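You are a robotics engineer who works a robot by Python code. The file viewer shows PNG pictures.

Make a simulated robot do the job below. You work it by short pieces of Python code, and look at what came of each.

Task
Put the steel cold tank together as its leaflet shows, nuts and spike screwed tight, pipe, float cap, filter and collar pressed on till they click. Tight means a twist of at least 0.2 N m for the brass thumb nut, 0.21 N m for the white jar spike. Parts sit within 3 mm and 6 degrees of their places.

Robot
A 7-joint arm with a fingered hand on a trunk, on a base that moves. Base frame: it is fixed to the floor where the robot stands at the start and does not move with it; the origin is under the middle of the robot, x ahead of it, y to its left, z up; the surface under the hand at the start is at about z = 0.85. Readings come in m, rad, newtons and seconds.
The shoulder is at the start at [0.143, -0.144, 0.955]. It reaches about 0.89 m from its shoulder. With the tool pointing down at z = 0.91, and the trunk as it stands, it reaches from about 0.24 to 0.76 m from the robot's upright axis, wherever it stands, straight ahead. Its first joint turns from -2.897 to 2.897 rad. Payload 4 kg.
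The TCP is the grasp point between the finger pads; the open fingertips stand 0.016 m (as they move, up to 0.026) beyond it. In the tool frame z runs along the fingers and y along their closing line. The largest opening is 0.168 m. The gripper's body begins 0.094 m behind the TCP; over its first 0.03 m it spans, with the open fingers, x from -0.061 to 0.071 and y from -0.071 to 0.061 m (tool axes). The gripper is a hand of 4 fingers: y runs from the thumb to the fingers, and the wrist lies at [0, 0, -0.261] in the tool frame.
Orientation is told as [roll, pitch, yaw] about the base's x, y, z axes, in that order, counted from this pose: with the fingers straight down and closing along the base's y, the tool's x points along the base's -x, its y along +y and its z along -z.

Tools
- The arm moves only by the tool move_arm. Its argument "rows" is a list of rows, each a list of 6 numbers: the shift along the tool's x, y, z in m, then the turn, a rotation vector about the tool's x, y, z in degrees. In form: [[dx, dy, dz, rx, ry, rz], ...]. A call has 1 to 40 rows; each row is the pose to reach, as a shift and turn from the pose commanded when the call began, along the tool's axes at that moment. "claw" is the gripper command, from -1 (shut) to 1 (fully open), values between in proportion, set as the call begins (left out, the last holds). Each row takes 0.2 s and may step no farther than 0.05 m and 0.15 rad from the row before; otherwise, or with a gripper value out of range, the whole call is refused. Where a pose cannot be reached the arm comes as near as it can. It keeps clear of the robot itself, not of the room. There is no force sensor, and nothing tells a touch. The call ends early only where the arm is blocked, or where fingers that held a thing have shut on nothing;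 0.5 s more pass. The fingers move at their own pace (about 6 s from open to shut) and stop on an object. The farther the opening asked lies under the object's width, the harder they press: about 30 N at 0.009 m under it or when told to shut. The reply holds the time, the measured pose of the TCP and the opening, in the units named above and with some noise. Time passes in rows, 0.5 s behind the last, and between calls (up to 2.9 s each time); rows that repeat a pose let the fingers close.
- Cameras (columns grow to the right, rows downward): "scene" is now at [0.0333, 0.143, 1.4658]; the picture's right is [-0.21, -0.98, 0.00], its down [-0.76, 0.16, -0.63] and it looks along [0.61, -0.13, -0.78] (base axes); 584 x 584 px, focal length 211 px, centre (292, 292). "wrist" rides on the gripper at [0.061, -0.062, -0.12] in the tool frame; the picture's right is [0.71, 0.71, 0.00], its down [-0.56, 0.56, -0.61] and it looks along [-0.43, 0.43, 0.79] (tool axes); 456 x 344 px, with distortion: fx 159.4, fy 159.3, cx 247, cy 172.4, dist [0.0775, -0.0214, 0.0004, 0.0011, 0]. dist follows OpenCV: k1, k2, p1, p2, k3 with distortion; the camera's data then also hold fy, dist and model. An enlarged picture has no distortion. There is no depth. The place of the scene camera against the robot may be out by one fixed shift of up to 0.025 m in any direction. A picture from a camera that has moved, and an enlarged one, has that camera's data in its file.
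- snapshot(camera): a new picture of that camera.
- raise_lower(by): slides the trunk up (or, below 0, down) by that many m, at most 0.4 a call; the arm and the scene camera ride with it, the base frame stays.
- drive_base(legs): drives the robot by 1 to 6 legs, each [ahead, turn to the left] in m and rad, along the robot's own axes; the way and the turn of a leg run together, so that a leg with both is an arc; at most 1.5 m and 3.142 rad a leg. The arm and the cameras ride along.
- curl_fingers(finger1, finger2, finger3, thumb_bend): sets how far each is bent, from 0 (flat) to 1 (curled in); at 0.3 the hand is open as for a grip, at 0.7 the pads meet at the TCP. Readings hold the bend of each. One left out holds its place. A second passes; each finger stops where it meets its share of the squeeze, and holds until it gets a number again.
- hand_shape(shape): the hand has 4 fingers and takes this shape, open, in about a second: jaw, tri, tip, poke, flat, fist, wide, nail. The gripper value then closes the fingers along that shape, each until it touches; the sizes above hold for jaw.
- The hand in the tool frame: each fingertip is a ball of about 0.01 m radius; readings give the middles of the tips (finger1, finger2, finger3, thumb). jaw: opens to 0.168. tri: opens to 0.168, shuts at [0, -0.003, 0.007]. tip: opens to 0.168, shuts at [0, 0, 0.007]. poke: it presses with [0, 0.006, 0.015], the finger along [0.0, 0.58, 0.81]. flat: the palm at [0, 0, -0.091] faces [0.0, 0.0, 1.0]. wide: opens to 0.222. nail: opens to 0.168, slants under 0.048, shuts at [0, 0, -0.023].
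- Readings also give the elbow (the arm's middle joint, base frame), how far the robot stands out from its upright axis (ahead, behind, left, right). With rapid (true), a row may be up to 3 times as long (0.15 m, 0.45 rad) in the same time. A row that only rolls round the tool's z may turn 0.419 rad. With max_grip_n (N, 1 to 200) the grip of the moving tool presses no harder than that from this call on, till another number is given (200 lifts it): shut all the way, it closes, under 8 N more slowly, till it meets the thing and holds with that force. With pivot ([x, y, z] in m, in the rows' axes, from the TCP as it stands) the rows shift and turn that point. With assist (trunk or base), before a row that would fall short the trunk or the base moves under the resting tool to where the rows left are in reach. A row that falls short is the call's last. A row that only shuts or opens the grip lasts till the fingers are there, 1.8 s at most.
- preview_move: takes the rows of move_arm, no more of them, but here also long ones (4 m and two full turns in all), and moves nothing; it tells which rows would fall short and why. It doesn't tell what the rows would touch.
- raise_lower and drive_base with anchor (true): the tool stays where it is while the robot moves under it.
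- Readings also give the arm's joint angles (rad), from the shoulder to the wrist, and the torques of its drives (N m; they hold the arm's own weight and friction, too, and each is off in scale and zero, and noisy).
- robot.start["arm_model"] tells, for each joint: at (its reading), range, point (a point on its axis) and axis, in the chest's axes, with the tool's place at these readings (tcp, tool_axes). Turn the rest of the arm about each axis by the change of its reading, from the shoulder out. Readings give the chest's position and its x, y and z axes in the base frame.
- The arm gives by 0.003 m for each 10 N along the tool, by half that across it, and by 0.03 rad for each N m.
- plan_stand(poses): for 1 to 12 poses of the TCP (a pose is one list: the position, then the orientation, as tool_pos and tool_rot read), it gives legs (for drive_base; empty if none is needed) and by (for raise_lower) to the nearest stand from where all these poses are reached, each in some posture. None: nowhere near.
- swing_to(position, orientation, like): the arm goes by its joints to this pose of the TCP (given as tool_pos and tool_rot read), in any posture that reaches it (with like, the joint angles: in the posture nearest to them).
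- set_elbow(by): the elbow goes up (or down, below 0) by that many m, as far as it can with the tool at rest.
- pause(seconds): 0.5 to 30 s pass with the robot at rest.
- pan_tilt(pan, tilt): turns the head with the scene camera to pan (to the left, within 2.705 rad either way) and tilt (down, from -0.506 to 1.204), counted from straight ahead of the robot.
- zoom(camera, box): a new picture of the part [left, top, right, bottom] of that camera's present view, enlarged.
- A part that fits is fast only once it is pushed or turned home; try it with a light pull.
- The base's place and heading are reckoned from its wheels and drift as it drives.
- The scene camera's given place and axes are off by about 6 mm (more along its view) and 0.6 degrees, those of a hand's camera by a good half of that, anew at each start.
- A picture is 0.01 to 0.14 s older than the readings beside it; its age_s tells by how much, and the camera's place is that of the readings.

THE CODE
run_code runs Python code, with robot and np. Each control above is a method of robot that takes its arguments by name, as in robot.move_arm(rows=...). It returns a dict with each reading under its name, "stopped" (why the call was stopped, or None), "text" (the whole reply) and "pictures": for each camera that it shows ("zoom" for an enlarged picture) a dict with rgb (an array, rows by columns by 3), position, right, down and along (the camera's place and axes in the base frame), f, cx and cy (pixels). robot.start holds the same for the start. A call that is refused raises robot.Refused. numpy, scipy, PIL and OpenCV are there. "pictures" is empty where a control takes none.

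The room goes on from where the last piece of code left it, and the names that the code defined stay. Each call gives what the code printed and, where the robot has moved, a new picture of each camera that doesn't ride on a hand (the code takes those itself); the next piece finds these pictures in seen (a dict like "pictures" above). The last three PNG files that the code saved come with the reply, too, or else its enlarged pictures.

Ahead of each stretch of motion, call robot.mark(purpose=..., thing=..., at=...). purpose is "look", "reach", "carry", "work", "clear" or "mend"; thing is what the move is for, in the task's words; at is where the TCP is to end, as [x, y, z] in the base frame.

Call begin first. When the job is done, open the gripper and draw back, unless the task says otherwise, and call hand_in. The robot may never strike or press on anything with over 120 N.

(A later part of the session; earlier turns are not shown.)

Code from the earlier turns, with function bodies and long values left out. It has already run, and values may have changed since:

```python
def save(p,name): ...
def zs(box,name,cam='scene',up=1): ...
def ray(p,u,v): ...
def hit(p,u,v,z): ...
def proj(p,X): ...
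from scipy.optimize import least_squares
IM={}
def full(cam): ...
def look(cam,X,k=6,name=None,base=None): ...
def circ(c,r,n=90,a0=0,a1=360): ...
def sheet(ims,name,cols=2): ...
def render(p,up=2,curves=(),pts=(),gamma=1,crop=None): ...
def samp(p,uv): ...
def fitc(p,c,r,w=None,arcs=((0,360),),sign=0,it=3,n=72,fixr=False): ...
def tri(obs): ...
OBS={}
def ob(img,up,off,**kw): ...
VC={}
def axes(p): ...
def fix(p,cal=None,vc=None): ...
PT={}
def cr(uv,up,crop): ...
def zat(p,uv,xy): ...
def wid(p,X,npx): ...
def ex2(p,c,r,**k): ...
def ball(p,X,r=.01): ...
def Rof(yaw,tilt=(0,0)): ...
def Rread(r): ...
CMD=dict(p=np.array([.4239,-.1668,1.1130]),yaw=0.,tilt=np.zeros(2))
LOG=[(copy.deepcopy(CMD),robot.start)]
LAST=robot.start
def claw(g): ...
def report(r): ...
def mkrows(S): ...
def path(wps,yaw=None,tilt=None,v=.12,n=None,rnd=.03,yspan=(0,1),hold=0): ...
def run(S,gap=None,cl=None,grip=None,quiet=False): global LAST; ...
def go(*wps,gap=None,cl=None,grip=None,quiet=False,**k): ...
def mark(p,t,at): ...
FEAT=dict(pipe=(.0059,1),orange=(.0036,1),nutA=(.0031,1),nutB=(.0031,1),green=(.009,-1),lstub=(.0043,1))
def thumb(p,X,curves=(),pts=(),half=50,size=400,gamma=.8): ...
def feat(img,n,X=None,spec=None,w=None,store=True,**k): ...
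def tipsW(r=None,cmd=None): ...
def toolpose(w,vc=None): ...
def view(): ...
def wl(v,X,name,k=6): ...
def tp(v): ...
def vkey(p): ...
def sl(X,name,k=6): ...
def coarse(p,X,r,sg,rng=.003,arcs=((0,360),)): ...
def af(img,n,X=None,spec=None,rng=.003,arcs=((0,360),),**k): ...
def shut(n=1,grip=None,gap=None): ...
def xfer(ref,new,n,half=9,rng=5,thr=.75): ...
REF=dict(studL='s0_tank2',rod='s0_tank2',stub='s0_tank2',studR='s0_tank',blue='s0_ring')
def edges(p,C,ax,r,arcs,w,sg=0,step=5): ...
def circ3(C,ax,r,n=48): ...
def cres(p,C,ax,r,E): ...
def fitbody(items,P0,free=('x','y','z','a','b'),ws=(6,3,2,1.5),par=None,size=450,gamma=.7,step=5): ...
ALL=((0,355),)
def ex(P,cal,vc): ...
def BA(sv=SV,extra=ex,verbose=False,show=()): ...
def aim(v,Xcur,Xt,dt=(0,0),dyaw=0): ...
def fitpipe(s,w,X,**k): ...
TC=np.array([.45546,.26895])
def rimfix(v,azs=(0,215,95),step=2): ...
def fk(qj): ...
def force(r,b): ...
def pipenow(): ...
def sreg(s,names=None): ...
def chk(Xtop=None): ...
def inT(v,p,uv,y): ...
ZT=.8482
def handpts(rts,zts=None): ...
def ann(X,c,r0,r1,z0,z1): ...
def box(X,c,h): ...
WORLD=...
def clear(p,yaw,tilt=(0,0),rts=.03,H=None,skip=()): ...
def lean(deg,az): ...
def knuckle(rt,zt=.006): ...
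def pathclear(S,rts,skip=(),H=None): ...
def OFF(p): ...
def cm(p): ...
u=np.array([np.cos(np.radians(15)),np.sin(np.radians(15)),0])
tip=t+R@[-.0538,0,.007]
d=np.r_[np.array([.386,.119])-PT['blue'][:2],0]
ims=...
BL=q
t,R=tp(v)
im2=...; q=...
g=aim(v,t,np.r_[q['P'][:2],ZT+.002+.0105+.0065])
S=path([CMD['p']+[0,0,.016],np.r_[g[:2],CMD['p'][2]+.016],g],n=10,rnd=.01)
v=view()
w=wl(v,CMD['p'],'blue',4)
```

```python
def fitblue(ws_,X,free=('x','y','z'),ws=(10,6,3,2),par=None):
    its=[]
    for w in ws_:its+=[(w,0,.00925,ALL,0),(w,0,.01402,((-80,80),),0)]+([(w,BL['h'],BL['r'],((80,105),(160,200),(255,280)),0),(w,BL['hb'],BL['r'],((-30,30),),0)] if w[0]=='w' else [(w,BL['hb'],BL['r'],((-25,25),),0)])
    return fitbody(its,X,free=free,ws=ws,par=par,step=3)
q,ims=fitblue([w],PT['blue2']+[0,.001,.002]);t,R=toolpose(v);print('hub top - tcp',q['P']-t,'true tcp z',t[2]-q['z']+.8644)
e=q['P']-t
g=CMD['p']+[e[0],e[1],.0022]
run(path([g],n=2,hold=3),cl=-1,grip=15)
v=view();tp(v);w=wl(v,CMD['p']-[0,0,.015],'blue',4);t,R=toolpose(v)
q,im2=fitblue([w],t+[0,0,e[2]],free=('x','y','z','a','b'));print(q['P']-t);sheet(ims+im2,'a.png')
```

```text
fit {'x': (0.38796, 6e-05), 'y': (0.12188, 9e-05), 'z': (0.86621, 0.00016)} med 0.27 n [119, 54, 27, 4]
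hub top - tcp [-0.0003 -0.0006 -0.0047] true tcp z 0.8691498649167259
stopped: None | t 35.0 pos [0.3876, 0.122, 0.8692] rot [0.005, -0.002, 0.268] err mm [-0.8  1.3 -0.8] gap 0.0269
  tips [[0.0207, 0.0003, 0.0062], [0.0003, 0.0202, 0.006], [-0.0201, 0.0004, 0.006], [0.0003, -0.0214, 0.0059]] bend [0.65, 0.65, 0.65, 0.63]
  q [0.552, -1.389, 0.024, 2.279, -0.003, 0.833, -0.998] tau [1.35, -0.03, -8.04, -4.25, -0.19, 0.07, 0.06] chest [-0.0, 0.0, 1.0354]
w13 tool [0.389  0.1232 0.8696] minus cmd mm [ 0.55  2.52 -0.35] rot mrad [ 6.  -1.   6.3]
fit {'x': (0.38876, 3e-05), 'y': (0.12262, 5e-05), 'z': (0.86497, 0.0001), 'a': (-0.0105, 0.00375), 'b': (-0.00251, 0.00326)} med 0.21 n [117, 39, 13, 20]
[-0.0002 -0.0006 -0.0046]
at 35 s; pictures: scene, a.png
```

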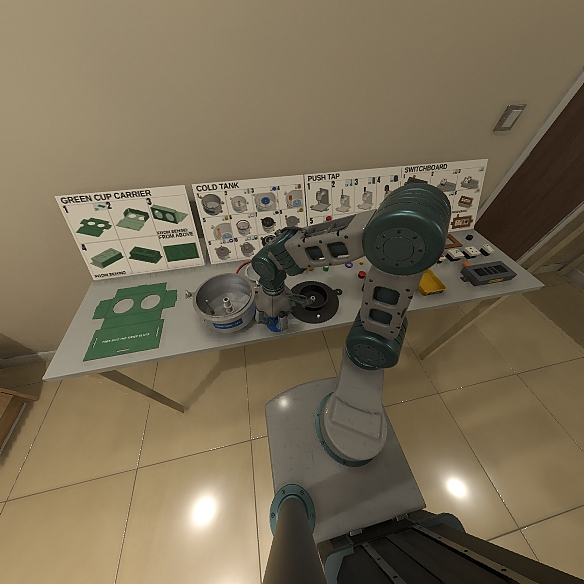

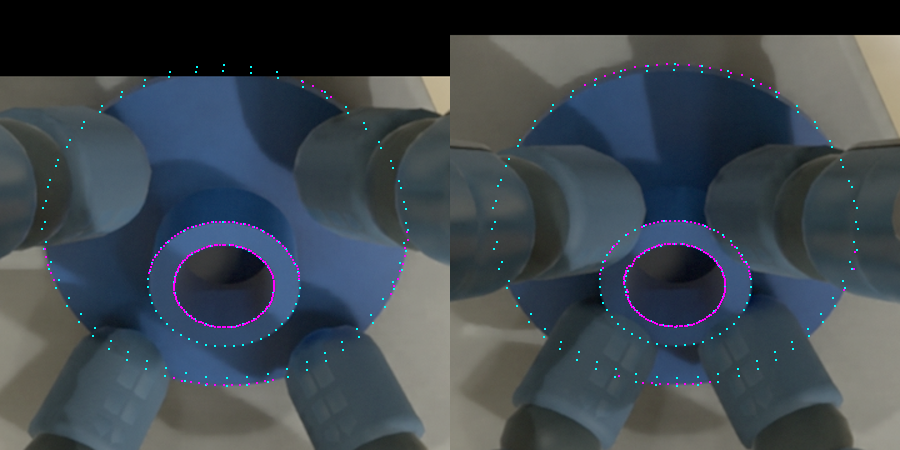

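```python
g=cm([*TC,.9304+.008+.0205])+[.0002,.0005,0]
S=path([CMD['p']+[0,0,.165],[*g[:2],1.035],g],yaw=52,n=19,rnd=.045,yspan=(.35,.85))
print(pathclear(S,.021));print(min(min(f(circ(s[:3]-[0,0,.021],.036)).min() for f in WORLD.values()) for s in S))
mark('carry','blue baffle disc',[*TC,.922])
run(S)
def bluenow():
    v=view();tp(v);rimfix(v,(350,207,97));t,R=toolpose(v)
    w=wl(v,CMD['p']-[0,0,.015],'blue',4);s=sl(CMD['p']-[0,0,.03],'hand')
    for n in ['studL','studR']:xfer(REF[n],s,n)
    sreg(s)
    q,ims=fitblue([w,s],t+[0,0,-.0046],free=('x','y','z','a','b'),ws=(5,3,2));print('in hand',q['P']-t,'bottom',q['P']+BL['hb']*q['ax'],TC);sheet(ims+[render(IM[s],450/400,crop=(100,100,500,500))],'a.png',3);return v,q
v,q=bluenow()
```

```text
((0.0121, 'earR', 'k2'), 3)
0.016477751827320093
stopped: None | t 39.2 pos [0.4552, 0.2711, 0.9598] rot [0.002, 0.004, 0.907] err mm [-1.1  0.6 -0.8] gap 0.0272
  tips [[0.0207, 0.0003, 0.0062], [0.0003, 0.0202, 0.006], [-0.0201, 0.0004, 0.006], [0.0, -0.0218, 0.0046]] bend [0.65, 0.65, 0.66, 0.63]
  q [0.244, -1.168, 0.283, 1.607, -0.005, 1.255, -1.548] tau [1.31, -0.51, -14.61, -5.4, -0.14, 0.03, 0.1] chest [0.0002, 0.0001, 1.0355]
w14 tool [0.4557 0.2711 0.9605] minus cmd mm [-0.51  0.52 -0.09] rot mrad [-0.3  3.4 -1.9]
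fit {'x': (0.45587, 3e-05), 'y': (0.27003, 4e-05), 'z': (0.9602, 3e-05)} med 0.23 n [23, 28, 48]
w14 tool [0.4553 0.27   0.9594] minus cmd mm [-0.92 -0.56 -1.19] rot mrad [-0.3  3.4 -1.9]
xfer studL [0.52 0.24] 0.97
xfer studR [0.9  0.51] 0.8
fit {'x': (0.45552, 2e-05), 'y': (0.26972, 4e-05), 'z': (0.95456, 6e-05), 'a': (-0.01631, 0.00305), 'b': (-0.00135, 0.00196)} med 0.32 n [119, 40, 13, 21, 114, 30, 17]
in hand [ 0.0002 -0.0003 -0.0048] bottom [0.4558 0.2697 0.9387] [0.4555 0.269 ]
at 39 s; pictures: scene, a.png
```

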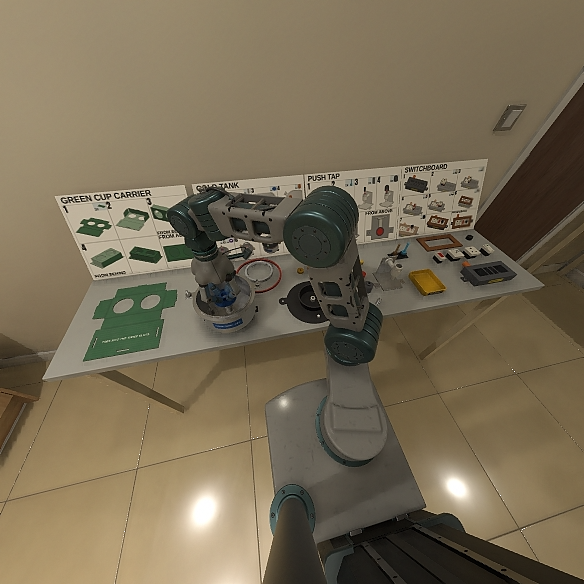

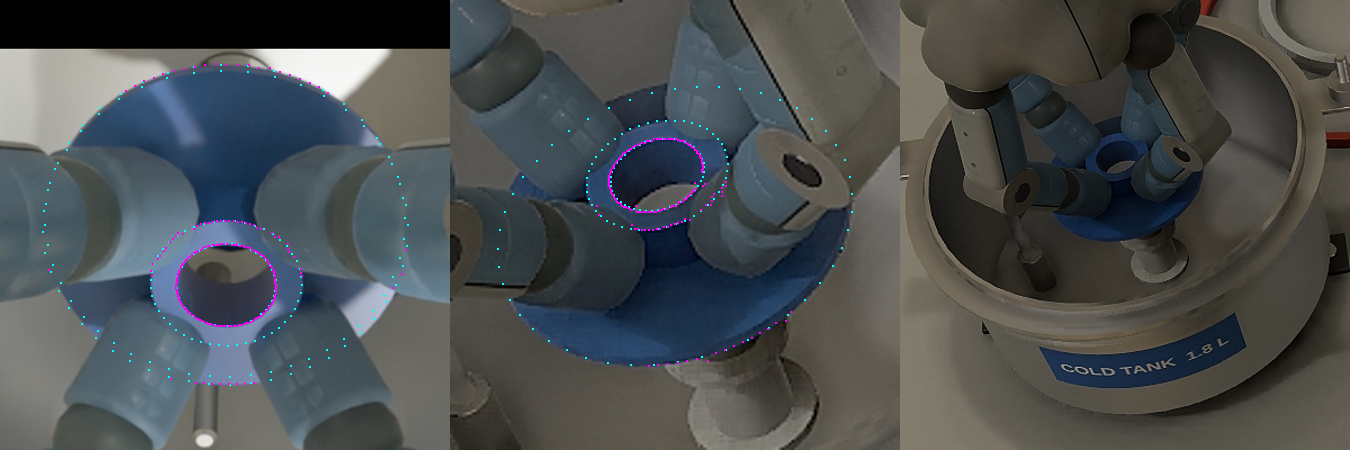

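```python
FEAT['rod']=(.002,-1)
im=af(wl(v,PT['rod'],'rod'),'rod',rng=.002);print(tri([(fix(i),OBS[(i,'rod')]) for i in ['w14_rod','s0_tank2']]),PT['rod'])
xfer('s0_tank2','s10_hand','rod');sreg('s10_hand')
qq,ims=fitbody([('s10_hand',0,.0061,ALL,1),('s10_hand','h',.0139,((-70,70),),-1),('s10_hand','h',.0139,((100,130),),-1)],np.r_[TC,.9304],free=('x','y','h'),par=dict(h=-.0295),ws=(2,1.5))
sheet(ims+[im],'b.png');zf=.9304+qq['h']
g=aim(v,q['P']+BL['hb']*q['ax'],[*TC,zf-.0003],(0,.012));print(g)
go(g+[0,0,.034],g,tilt=(0,.012),n=9,yspan=(0,.25));B0=LOG[-2][1];force(LAST,B0)
v,q=bluenow()
```

```text
coarse [ 0.4 -0.3] w14_rod rod shift mm [-0.01  0.02] r 2.07 e 0.06
(array([0.4551, 0.3261, 0.939 ]), [np.float64(0.00011620215326861069), np.float64(0.0001162021532684551)]) [0.4548 0.326  0.9395]
xfer rod [0.15 0.14] 0.97
fit {'x': (0.45567, 5e-05), 'y': (0.26923, 5e-05), 'h': (-0.02914, 0.00013)} med 0.09 n [72, 29, 0]
[0.4562 0.2698 0.9228]
stopped: None | t 41.3 pos [0.4556, 0.2696, 0.9231] rot [0.008, 0.006, 0.905] err mm [-0.6 -0.2  0.3] gap 0.027
  tips [[0.0207, 0.0003, 0.0062], [0.0003, 0.0202, 0.006], [-0.0201, 0.0004, 0.006], [0.0, -0.0218, 0.0046]] bend [0.65, 0.65, 0.66, 0.63]
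  q [0.264, -1.182, 0.33, 1.674, -0.023, 1.145, -1.539] tau [0.29, -0.34, -13.34, -4.95, -0.19, -0.03, 0.09] chest [-0.0, 0.0, 1.0355]
  force by the hand N [-0.1  0.5 -2.6] twist -0.01
w15 tool [0.4552 0.2708 0.9226] minus cmd mm [-0.98  1.06 -0.22] rot mrad [ 0.9 -0.6 -2.3]
fit {'x': (0.45528, 3e-05), 'y': (0.27108, 4e-05), 'z': (0.95956, 3e-05)} med 0.35 n [24, 31, 29]
w15 tool [0.4554 0.2687 0.9222] minus cmd mm [-0.8  -1.07 -0.69] rot mrad [ 0.9 -0.6 -2.3]
xfer studL [0.49 0.4 ] 0.97
xfer studR [0.36 0.54] 0.92
fit {'x': (0.45527, 3e-05), 'y': (0.26822, 5e-05), 'z': (0.91768, 9e-05), 'a': (-0.03233, 0.00461), 'b': (-0.00178, 0.00201)} med 0.68 n [80, 34, 17, 21, 92, 30, 13]
in hand [-0.0001 -0.0005 -0.0045] bottom [0.4558 0.2682 0.9018] [0.4555 0.269 ]
at 41 s; pictures: scene, b.png, a.png
```

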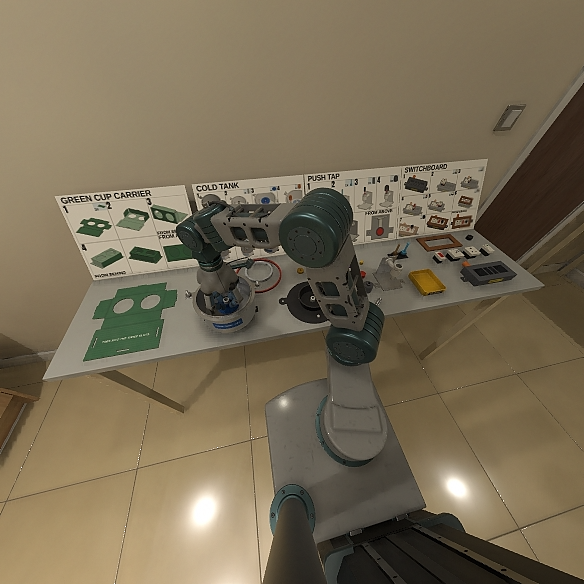

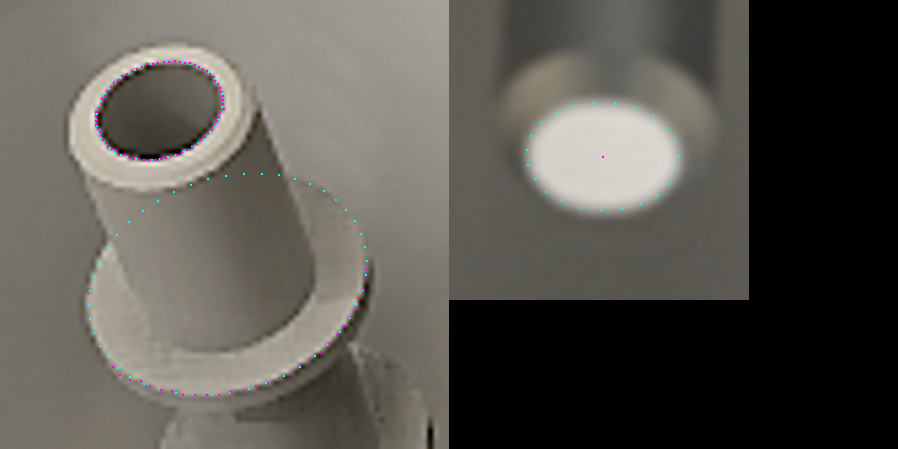

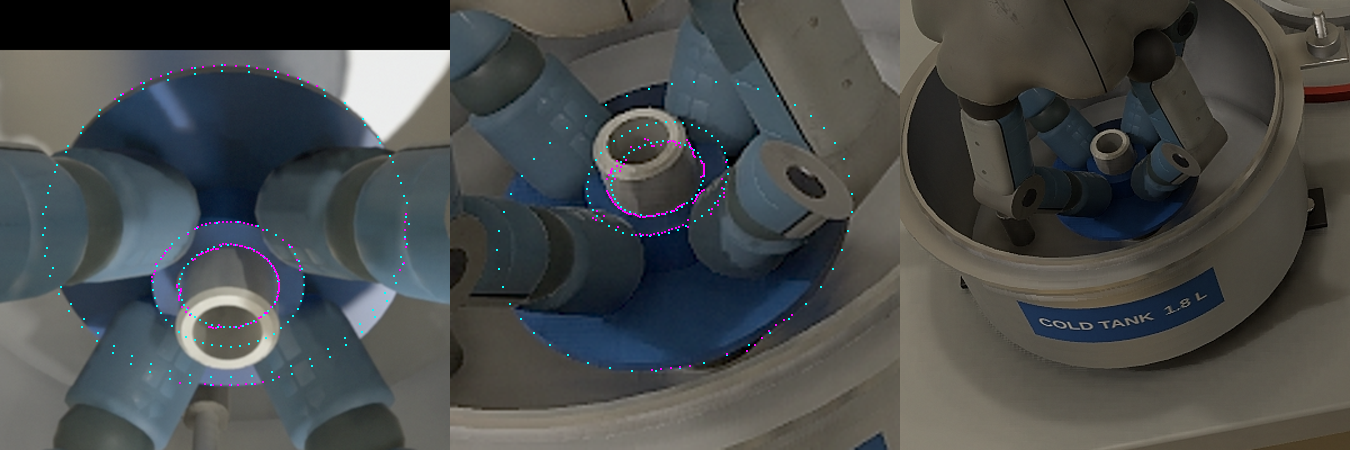

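```python
mark('clear','blue baffle disc',[TC[0]+.03,TC[1]-.04,1.03])
shut(gap=.04)
go([*TC,1.02],[TC[0]+.03,TC[1]-.045,1.03],tilt=(0,0),yaw=35,n=8,yspan=(.5,1),quiet=True)
LAST=robot.hand_shape(shape='tip');report(LAST)
v=view();render(fix(v),3,pts=proj(fix(v),list(PT.values()))).save('a.png')
qq,ims=fitbody([(i,0,'r',((100,260),),0) for i in ['s2_small','w0_small','s0_small']]+[(i,0,'r',((-80,80),),0) for i in ['s2_small','w0_small','s0_small']]+[(i,'h','r',((-80,80),),0) for i in ['s2_small','w0_small','s0_small']],PT['orange'],free=('x','y','z','h','r'),par=dict(h=-.03,r=.0118),ws=(3,2,1.5));sheet(ims,'b.png',3);OR=qq
```

```text
stopped: None | t 42.7 pos [0.4558, 0.2697, 0.9226] rot [0.008, 0.006, 0.905] err mm [-0.4 -0.1 -0.2] gap 0.0428
  tips [[0.0253, 0.0004, 0.0036], [0.0004, 0.0244, 0.004], [-0.0268, 0.0003, 0.0045], [-0.0005, -0.0276, 0.0049]] bend [0.63, 0.63, 0.63, 0.6]
  q [0.264, -1.182, 0.33, 1.674, -0.021, 1.143, -1.539] tau [0.89, -0.4, -14.25, -5.25, -0.26, 0.02, 0.08] chest [0.0001, 0.0, 1.0354]
stopped: None | t 45.7 pos [0.4855, 0.2256, 1.028] rot [0.005, 0.003, 0.616] err mm [ 0.   1.6 -2. ] gap 0.1677
  tips [[0.1194, 0.0004, -0.0089], [-0.0002, 0.0911, 0.0082], [-0.1204, 0.0002, -0.0092], [0.0, -0.0913, 0.0069]] bend [0.08, 0.31, 0.08, 0.3]
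  q [0.297, -1.087, 0.223, 1.452, -0.033, 1.466, -1.363] tau [0.66, -0.28, -13.44, -5.66, -0.1, 0.08, 0.07] chest [0.0001, 0.0001, 1.0361]
fit {'x': (0.65938, 0.0001), 'y': (-0.0589, 4e-05), 'z': (0.87796, 0.0001), 'h': (-0.02799, 9e-05), 'r': (0.01195, 3e-05)} med 0.2 n [28, 33, 33, 26, 32, 32, 33, 31, 30]
at 46 s; pictures: scene, a.png, b.png
```

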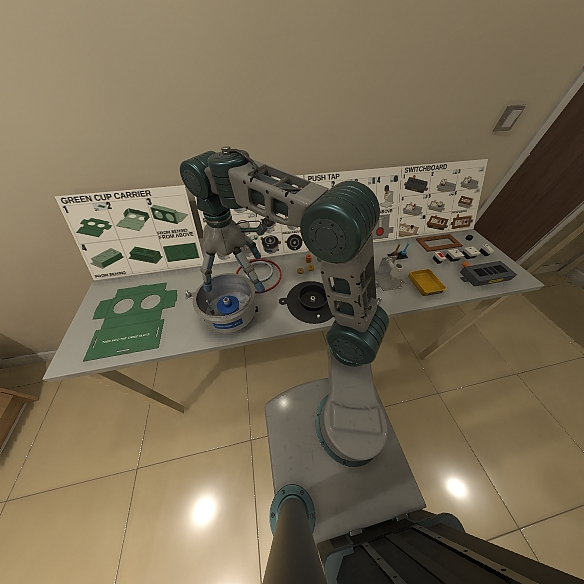

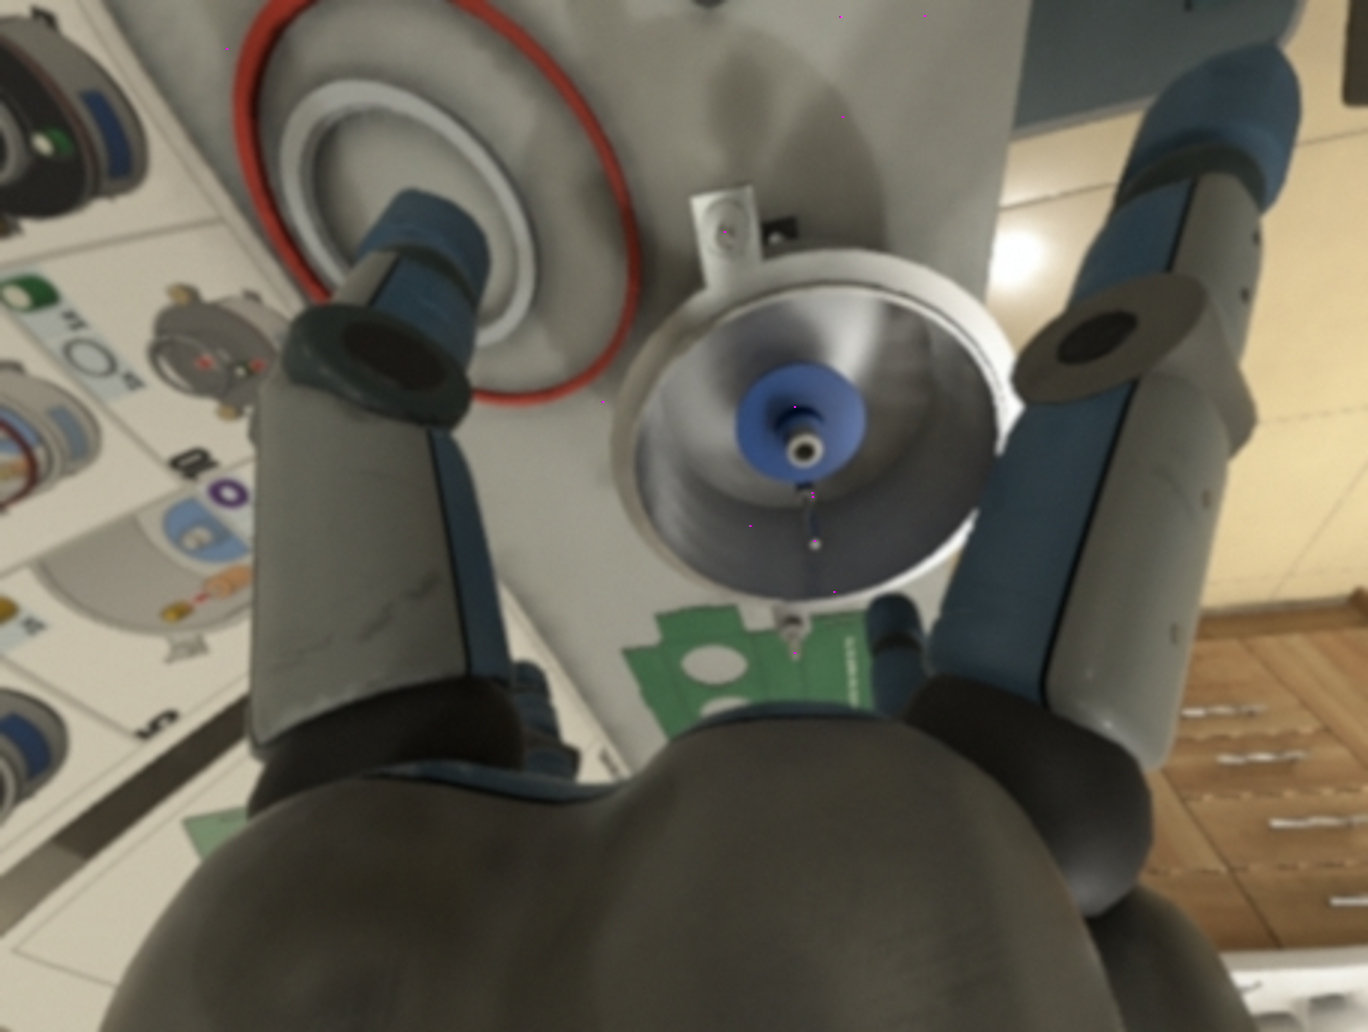

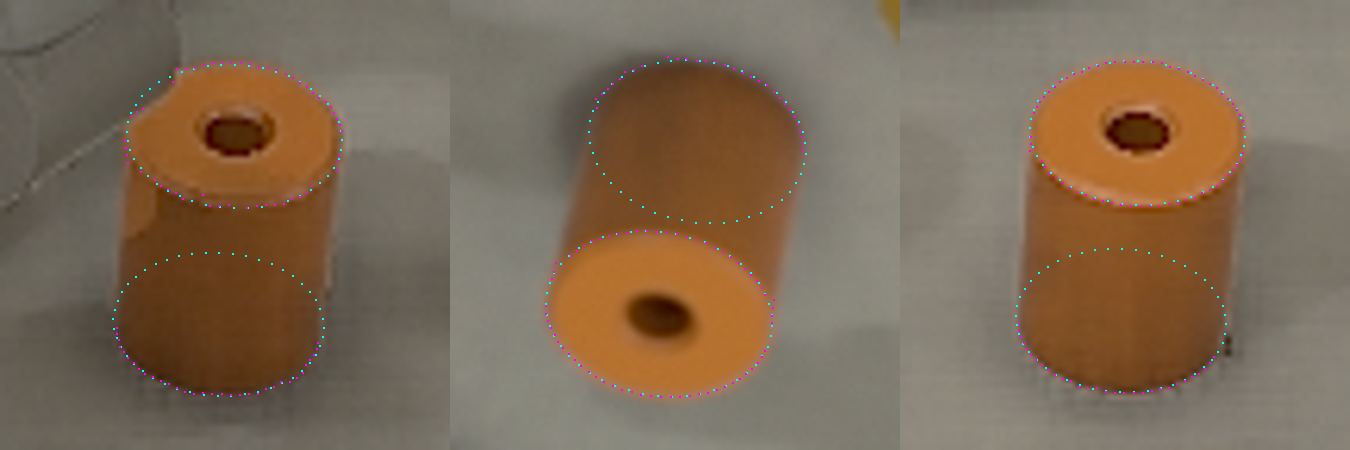

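```python
PT['ptop']=np.r_[TC,.9304];FEAT['ptop']=FEAT['pipe'];FEAT['studL']=FEAT['studR']=(.002,0);FEAT['rod']=(.002,0)
ims=[af(wl(v,PT[n],n),n,rng=.002) for n in ['studL','studR','rod','ptop']]
s=sl([.46,.265,.92],'tank');[xfer(REF[n],s,n) for n in ['studL','rod']];ims.append(af(s,'ptop'));ims.append(af('s10_hand','ptop'))
sheet(ims,'b.png',6)
for a in (150,215,290):wl(v,np.array([.62,.157,.855])+.08*np.array([np.cos(np.radians(a)),np.sin(np.radians(a)),0]),'ring%d'%a,3.5)
def tipH(rt): return handpts([.12,rt,.12,rt],[-.009,.0065,-.009,.0065])
g=cm(np.r_[PT['orange'][:2],.8787-.008+.0065])
S=path([[*g[:2],1.0],g+[0,0,.03]],yaw=70,n=23,rnd=.06)
print(robot.preview_move(rows=mkrows(S))['text'],[clear(s[:3],s[3],H=tipH(max(.03,.091-.0027*i))) for i,s in enumerate(S)][::3],clear(g,70,H=tipH(.03)))
mark('reach','orange float',g)
run(S,gap=.04)
v=view();tp(v);render(fix(v),3,pts=proj(fix(v),list(PT.values()))).save('a.png')
```

```text
coarse [-1.7 -0.1] w16_studL studL shift mm [0.03 0.37] r 1.57 e 0.45
  coarse [0.2 1.8] w16_studR studR shift mm [0.01 0.04] r 2.02 e 0.08
  coarse [0.3 1.9] w16_rod rod shift mm [-0.    0.47] r 2.1 e 0.04
  coarse [-0.1  2. ] w16_ptop ptop shift mm [0.08 0.41] r 6.08 e 0.05
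xfer studL [1.04 1.03] 0.98
xfer rod [0.7  0.88] 0.96
  coarse [-0.  -0.5] s16_tank ptop shift mm [-0.25  0.36] r 6.1 e 0.08
  coarse [ 0.5 -0. ] s10_hand ptop shift mm [-0.28  0.29] r 6.09 e 0.09
every row is in reach
fingertips at the last pose, as now bent (base frame): [[0.619, -0.171, 0.917], [0.574, -0.028, 0.9], [0.701, 0.054, 0.917], [0.746, -0.09, 0.901]] [(0.0694, 'studR', 'd3'), (0.08, 'wall', 'd1'), (0.0384, 'studR', 'd1'), (0.0535, 'studR', 'd1'), (0.1037, 'leaflet', 'd2'), (0.0747, 'leaflet', 'd2'), (0.0484, 'leaflet', 'd2'), (0.0355, 'leaflet', 'k3')] (0.0189, 'leaflet', 'k3')
stopped: None | t 50.7 pos [0.6606, -0.0589, 0.9073] rot [-0.003, 0.001, 1.222] err mm [ 0.5  0.6 -1.6] gap 0.0409
  tips [[0.1241, -0.0004, -0.0119], [0.0002, 0.0303, 0.006], [-0.1241, 0.0001, -0.0129], [0.0002, -0.0294, 0.0062]] bend [0.05, 0.61, 0.04, 0.6]
  q [0.653, -0.745, 0.641, 1.248, 0.009, 1.25, -2.71] tau [1.21, -0.57, -19.03, -5.46, -0.17, -0.02, 0.11] chest [0.0001, 0.0, 1.0361]
w17 tool [ 0.6584 -0.0606  0.9076] minus cmd mm [-1.67 -1.15 -1.32] rot mrad [-1.6 -2.5  2.5]
at 51 s; pictures: scene, b.png, a.png
```

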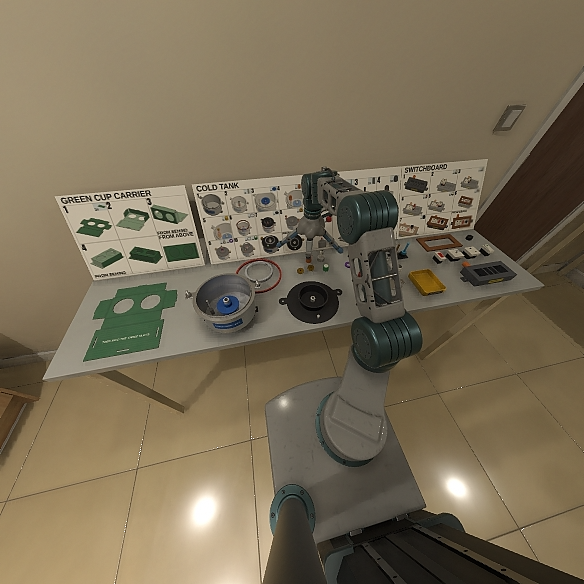

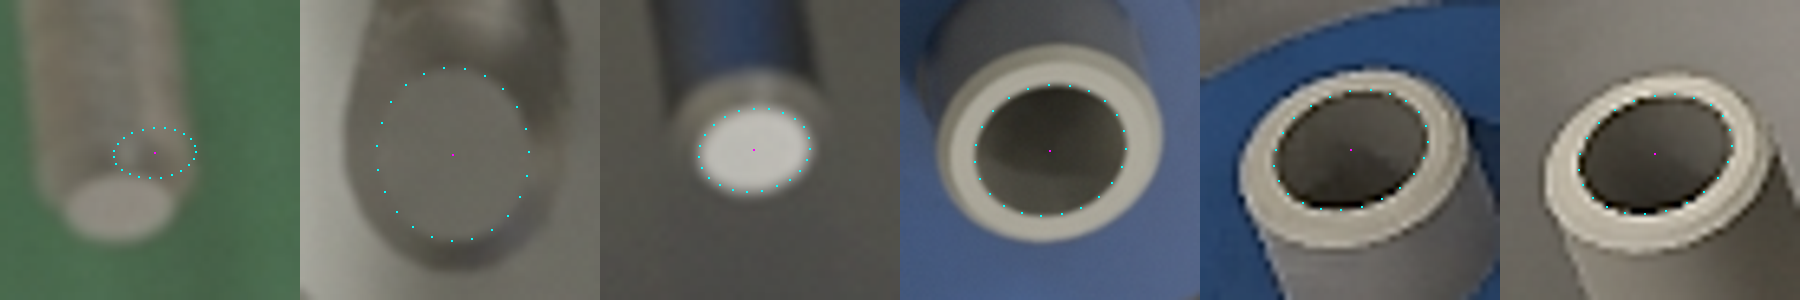

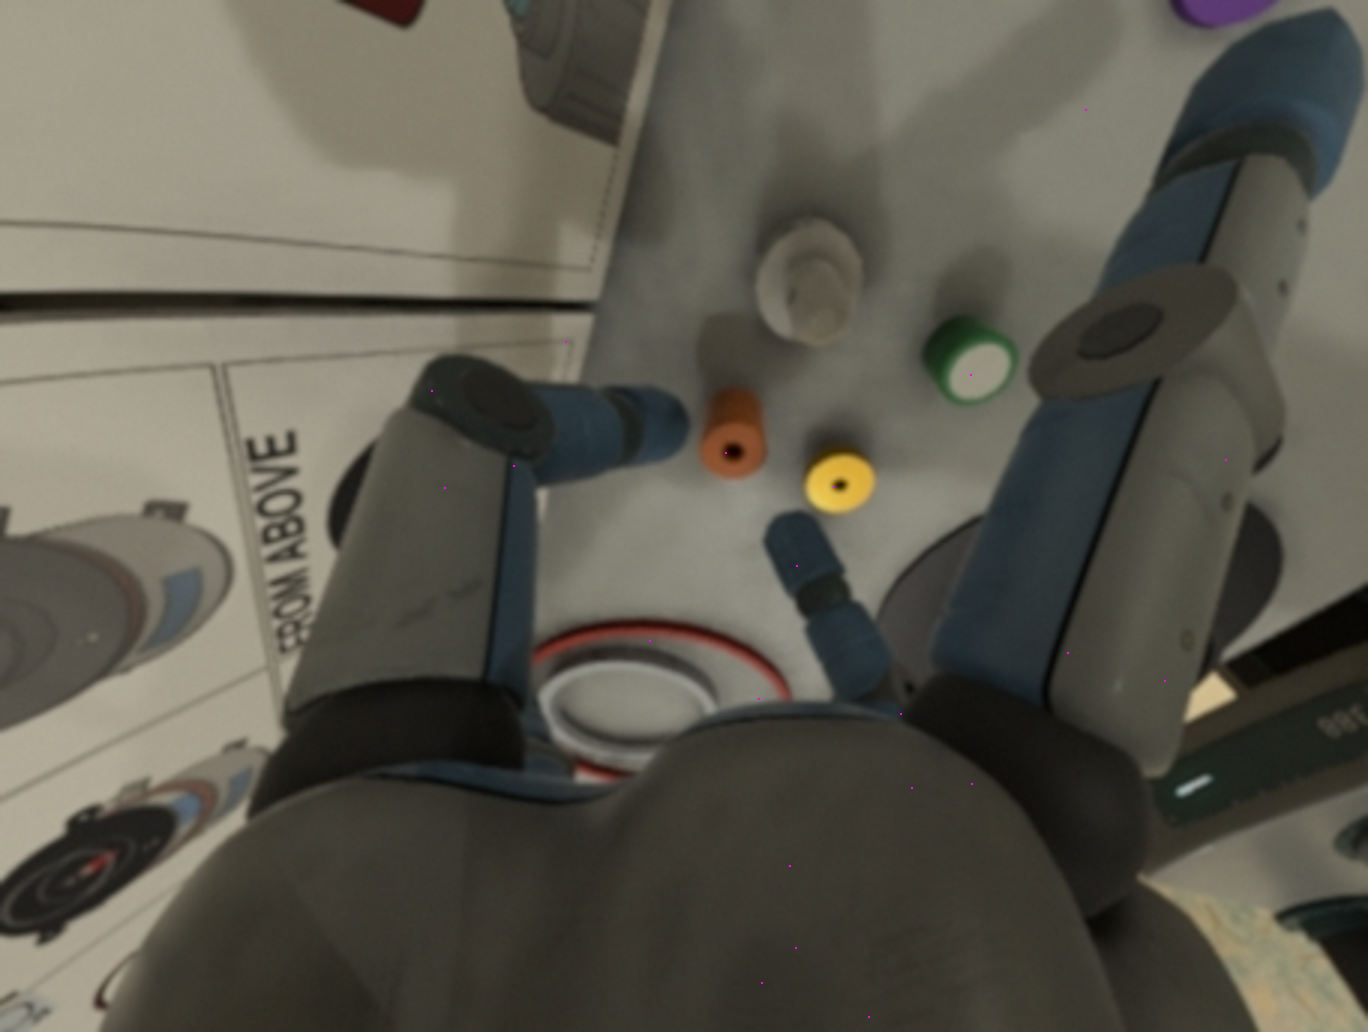

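```python
OBS[('w16_studL','studL')]+=np.array([119-154,208-152])/7.5
im0=af('w16_studL','studL',hit(fix('w16_studL'),*OBS[('w16_studL','studL')],.9772),rng=.0005)
ims=[im0]+[af(wl(v,PT[n],n),n,rng=.004) for n in ['orange','nutB','green']]
BA(show=['stub','ptop','rod','studL','studR','orange']);tp('w16');t,R=tp(v)
for w_ in ['w1','w3','w5','w10']:tp(w_)
wl(v,[.655,-.117,.875],'spike',4.5)
g=aim(v,t,np.r_[PT['orange'][:2],.8787-.0075+.0065]);print(g)
assert np.linalg.norm(g[:2]-CMD['p'][:2])<.003
go(g+[0,0,.015],g,n=5)
v=view();tp(v);ims+=[af(wl(v,PT[n],n),n,rng=.004) for n in ['orange','green']];sreg(v);t,R=tp(v);print('float in hand',R.T@(PT['orange']-t))
sheet(ims,'b.png',6)
```

```text
coarse [0. 0.] w16_studL studL shift mm [-0.04 -0.11] r 2.05 e 0.07
  coarse [-1.7 -1.8] w17_orange orange shift mm [-0.06 -0.06] r 3.5 e 0.07
  coarse [-1.6 -1.9] w17_nutB nutB shift mm [-0.07  0.01] r 3.24 e 0.03
  coarse [-1.7 -1.7] w17_green green shift mm [-0.06 -0.07] r 9.0 e 0.04
BA med 0.16 bad [('w16_rod', 'rod', 1.4), ('w17_orange', 'orange', 2.2), ('w17_nutB', 'nutB', 1.7), ('w17_green', 'green', 1.4)] wrist cal [ 4.39  0.66  2.72  0.25 -0.21 -1.12]
  stub [0.4555 0.2689 0.8821]
  ptop [0.4554 0.269  0.9305]
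  rod [0.4549 0.3259 0.9395]
  studL [0.475  0.375  0.9772]
  studR [0.4758 0.1633 0.9772]
  orange [ 0.6595 -0.0589  0.8779]
w16 tool [0.4847 0.2237 1.0273] minus cmd mm [-0.76 -0.28 -2.73] rot mrad [1.1 3.8 5.6]
w17 tool [ 0.6599 -0.0593  0.9079] minus cmd mm [-0.19  0.2  -0.97] rot mrad [-0.3 -3.9 -0. ]
w1 tool [ 0.6547 -0.0005  0.9844] minus cmd mm [-0.46  0.93 -0.58] rot mrad [-0.7 -0.7  1.5]
w3 tool [0.6046 0.0272 0.8982] minus cmd mm [-0.71  0.18 -1.32] rot mrad [-0.8 -0.7  1.6]
w5 tool [0.4568 0.2669 1.0182] minus cmd mm [-0.87 -0.91 -1.76] rot mrad [-0.3 -0.1 -4.7]
w10 tool [0.3678 0.1305 0.9011] minus cmd mm [-0.82 -0.8  -1.54] rot mrad [ 3.8 -0.3  4.5]
[ 0.6597 -0.0591  0.8787]
stopped: None | t 52.1 pos [0.6601, -0.0589, 0.8784] rot [-0.003, 0.001, 1.222] err mm [ 0.4  0.2 -0.3] gap 0.0409
  tips [[0.1241, -0.0004, -0.0119], [0.0002, 0.0303, 0.006], [-0.1241, 0.0001, -0.0129], [0.0002, -0.0294, 0.0062]] bend [0.05, 0.61, 0.04, 0.6]
  q [0.665, -0.761, 0.677, 1.295, 0.007, 1.168, -2.704] tau [1.11, -0.49, -19.37, -5.32, -0.18, -0.01, 0.08] chest [0.0001, -0.0001, 1.0361]
w18 tool [ 0.6584 -0.0594  0.878 ] minus cmd mm [-1.32 -0.31 -0.67] rot mrad [-2.  -3.7  0.4]
  coarse [-2.  -0.2] w18_orange orange shift mm [0.04 0.01] r 3.53 e 0.08
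  coarse [-2.2 -0.4] w18_green green shift mm [-0.02  0.  ] r 9.08 e 0.23
w18 tool [ 0.6602 -0.0589  0.8776] minus cmd mm [ 0.54  0.16 -1.09] rot mrad [-1.9 -4.3  0.3]
float in hand [ 0.0002  0.0007 -0.0004]
at 52 s; pictures: scene, b.png
```

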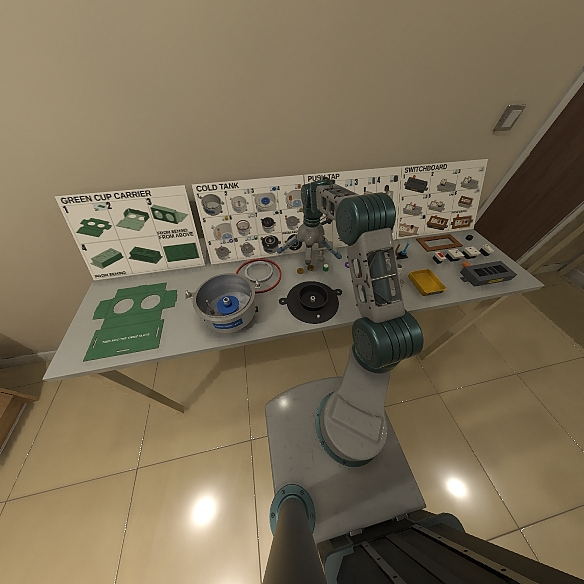

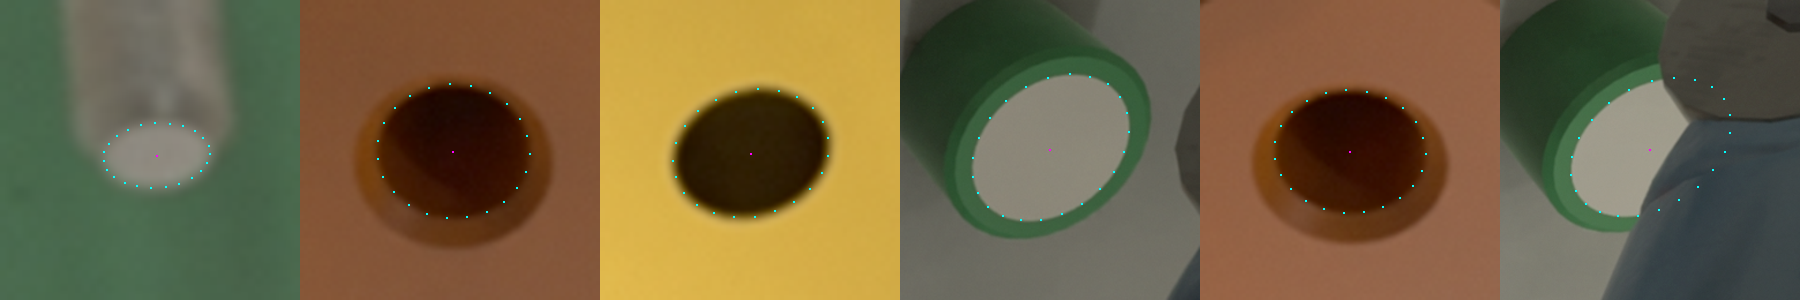

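```python
_ls=least_squares
def BA2(**k):
    global least_squares
    def gn(f,x0,**kw):
        kw.pop('loss');kw.pop('f_scale');kw['max_nfev']=8;kw['x_scale']=1e-3
        return _ls(f,x0,**kw)
    least_squares=gn
    try:BA(**k)
    finally:least_squares=_ls
BA2(show=['stub','ptop','rod','studL','studR','orange','lstub']);tp(v)
shut(grip=10)
def fitor(ws_,X,free=('x','y','z','a','b'),ws=(6,3,2),arcs=None):
    its=[]
    for w in ws_:its+=[(w,0,.01195,((-10,170),) if w[0]=='w' else ALL,0),(w,-.028,.01195,((-10,80),) if w[0]=='w' else ((-80,80),),0),(w,0,.00352,((90,270),),0)]
    return fitbody(its,X,free=free,ws=ws,step=4)
v=view();af(wl(v,PT['green'],'green'),'green',rng=.004);sreg(v);t,R=tp(v);w=wl(v,CMD['p']-[0,0,.015],'or',6)
q,ims=fitor([w],t);print(R.T@(q['P']-t));sheet(ims+[render(IM[w],1.3,gamma=.7),render(IM[sl(CMD['p'],'hand')],3,crop=(217,217,367,367))],'a.png',3)
```

```text
BA med 0.14 bad [] wrist cal [ 4.23  0.36  2.34 -0.08 -1.65  2.86]
  stub [0.4562 0.2694 0.8824]
  ptop [0.456  0.2695 0.931 ]
  rod [0.4559 0.3265 0.9396]
  studL [0.4759 0.3753 0.9779]
  studR [0.4761 0.1636 0.9778]
  orange [ 0.659  -0.0595  0.8781]
  lstub [ 0.4509 -0.02    0.8689]
w18 tool [ 0.6592 -0.0592  0.8775] minus cmd mm [-0.48 -0.13 -1.14] rot mrad [-1.9 -4.1  0.5]
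stopped: None | t 53.8 pos [0.6601, -0.0589, 0.8785] rot [-0.003, 0.001, 1.22] err mm [ 0.4  0.2 -0.2] gap 0.0221
  tips [[0.1123, 0.0009, -0.0037], [0.0003, 0.0181, 0.0063], [-0.1135, -0.0006, -0.0038], [-0.0001, -0.0192, 0.0057]] bend [0.14, 0.66, 0.14, 0.64]
  q [0.665, -0.761, 0.677, 1.295, 0.007, 1.166, -2.704] tau [0.77, -0.33, -19.12, -5.51, -0.15, 0.06, 0.07] chest [0.0002, 0.0, 1.0361]
  coarse [-1.1 -0. ] w19_green green shift mm [-0.17 -0.01] r 9.09 e 0.57
w19 tool [ 0.6591 -0.0592  0.8776] minus cmd mm [-0.55 -0.17 -1.07] rot mrad [-2.1 -4.3  0.2]
fit {'x': (0.66002, 3e-05), 'y': (-0.06013, 8e-05), 'z': (0.87959, 0.00012), 'a': (0.0053, 0.00408), 'b': (-0.00085, 0.00242)} med 0.11 n [43, 14, 46]
[ 0.0005 -0.0012 -0.002 ]
at 54 s; pictures: scene, a.png
```

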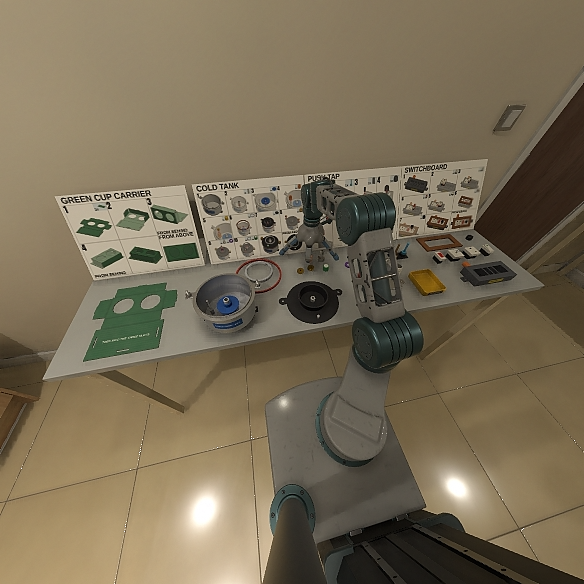

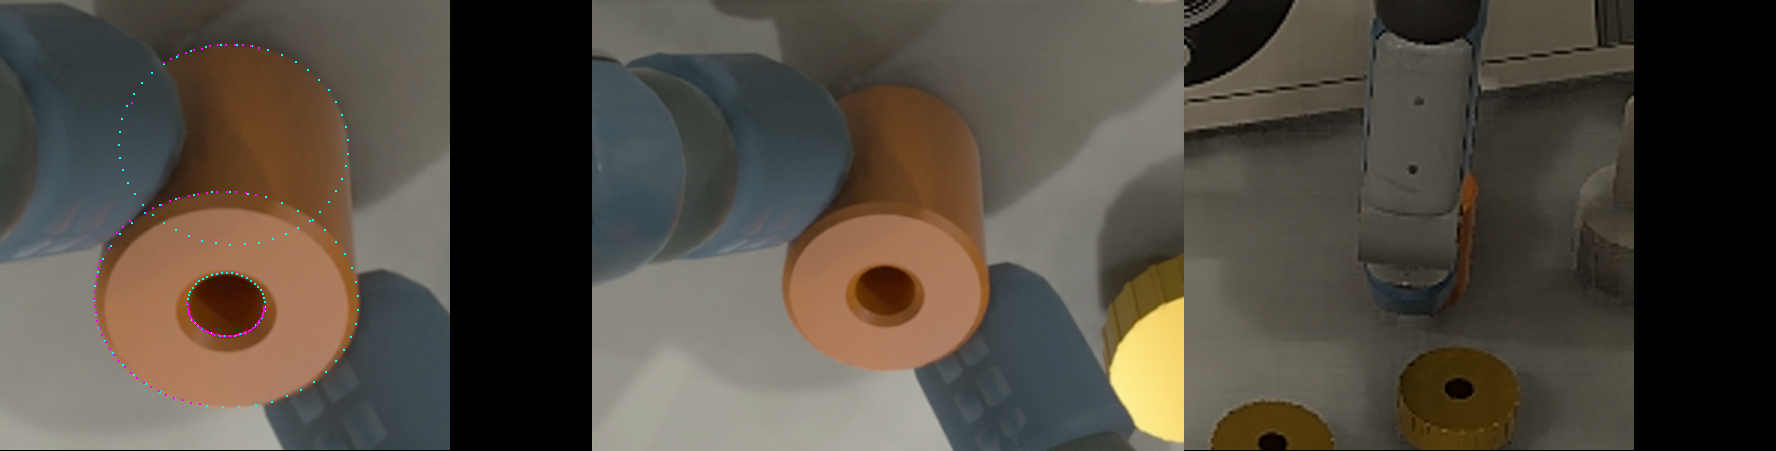

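```python
q2,im2=fitbody([(i,0,'r',ALL,1) for i in ['s0_tank2','w6_rimA','w6_rimB','w6_rimC','s16_tank']],np.r_[PT['stub'][:2],.959],free=('x','y','z','r'),par=dict(r=.0818),ws=(6,3,2),step=2)
TC=q2['P'][:2].copy();ZR=q2['z'];RR=q2['r']
def rimfix(v,azs=(0,215,95),step=2,k=3):
    its=[(wl(v,np.r_[TC,ZR]+.08*np.array([np.cos(np.radians(a)),np.sin(np.radians(a)),0]),'rim%d'%a,k),0,RR,ALL,1) for a in azs]
    q2,im=fitbody(its,np.r_[TC,ZR],free=('x','y','z'),ws=(8,5,3,2),step=step)
    k=vkey(IM[v]);VC[k]=VC.get(k,np.zeros(6))-np.r_[q2['P']-np.r_[TC,ZR],0,0,0];tp(v);return im
ORP=dict(r=.0121,h=-.028,ri=.00352)
def fitor(ws_,X,free=('x','y','z','a','b'),ws=(6,3,2)):
    its=[]
    for w in ws_:its+=[(w,0,'r',((75,290),) if w[0]=='w' else ((60,170),),0),(w,'h','r',((-85,15),) if w[0]=='w' else ((20,90),),0)]+([(w,0,'ri',((90,270),),0)] if w[0]=='w' else [])
    return fitbody(its,X,free=free,ws=ws,step=4,par=ORP)
q,ims=fitor([w],np.r_[.6593,-.0593,PT['orange'][2]],free=('x','y','r','h','ri'),ws=(3,2,1.5));ORP={k:q[k] for k in ORP};t,R=toolpose(v);inh=R.T@(q['P']-t);print(inh)
g=cm(PT['rod']+[0,0,.0298+.022])+[0,.0005,0]
S=path([CMD['p']+[0,0,.16],[*g[:2],1.04],g],yaw=90,n=22,rnd=.06,yspan=(.35,.85))
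print(pathclear(S,0,H=tipH(.019)),robot.preview_move(rows=mkrows(S))['text'])
print([(z,clear(np.r_[PT['rod'][:2],z],90,H=tipH(.019)),clear(np.r_[PT['rod'][:2],z],90,H=tipH(.025))) for z in (.955,.95,.945,.94,.935)])
mark('carry','orange float',[*PT['rod'][:2],.95])
run(S)
v=view();tp(v);render(fix(v),3,pts=proj(fix(v),[PT[n] for n in ['rod','ptop','studL','studR']])).save('a.png')
render(IM[sl(CMD['p']-[0,.03,.03],'hand')],2).save('b.png')
```

```text
fit {'x': (0.4562, 2e-05), 'y': (0.26952, 2e-05), 'z': (0.95944, 3e-05), 'r': (0.0818, 2e-05)} med 0.19 n [173, 25, 25, 39, 165]
fit {'x': (0.6596, 2e-05), 'y': (-0.05914, 3e-05), 'r': (0.01209, 2e-05), 'h': (-0.02829, 0.00012), 'ri': (0.00356, 2e-05)} med 0.11 n [52, 26, 46]
[-0.0003 -0.0004 -0.0005]
((0.0219, 'leaflet', 'd2'), 0) every row is in reach
fingertips at the last pose, as now bent (base frame): [[0.456, 0.216, 0.997], [0.438, 0.329, 0.987], [0.456, 0.442, 0.997], [0.475, 0.329, 0.987]]
[(0.955, (0.0072, 'wall', 'd1'), (0.0047, 'wall', 'd1')), (0.95, (0.0054, 'wall', 'd1'), (0.0029, 'wall', 'd1')), (0.945, (0.0036, 'wall', 'd1'), (0.001, 'wall', 'd1')), (0.94, (0.0016, 'wall', 'd1'), (-0.001, 'wall', 'd1')), (0.935, (-0.0005, 'wall', 'd1'), (-0.003, 'wall', 'd1'))]
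stopped: None | t 58.8 pos [0.4567, 0.3292, 0.9923] rot [0.0, -0.002, 1.57] err mm [ 0.2  1.1 -0.8] gap 0.0221
  tips [[0.0977, -0.0007, 0.005], [0.0003, 0.0181, 0.0063], [-0.0979, 0.0003, 0.0047], [-0.0001, -0.0192, 0.0057]] bend [0.27, 0.66, 0.26, 0.64]
  q [0.185, -1.178, 0.417, 1.3, -0.009, 1.422, -2.14] tau [1.26, -0.44, -16.51, -5.48, -0.24, 0.0, 0.11] chest [0.0002, 0.0002, 1.036]
w20 tool [0.455  0.3262 0.992 ] minus cmd mm [-1.46 -1.92 -1.1 ] rot mrad [2.6 1.3 2.1]
at 59 s; pictures: scene, a.png, b.png
```

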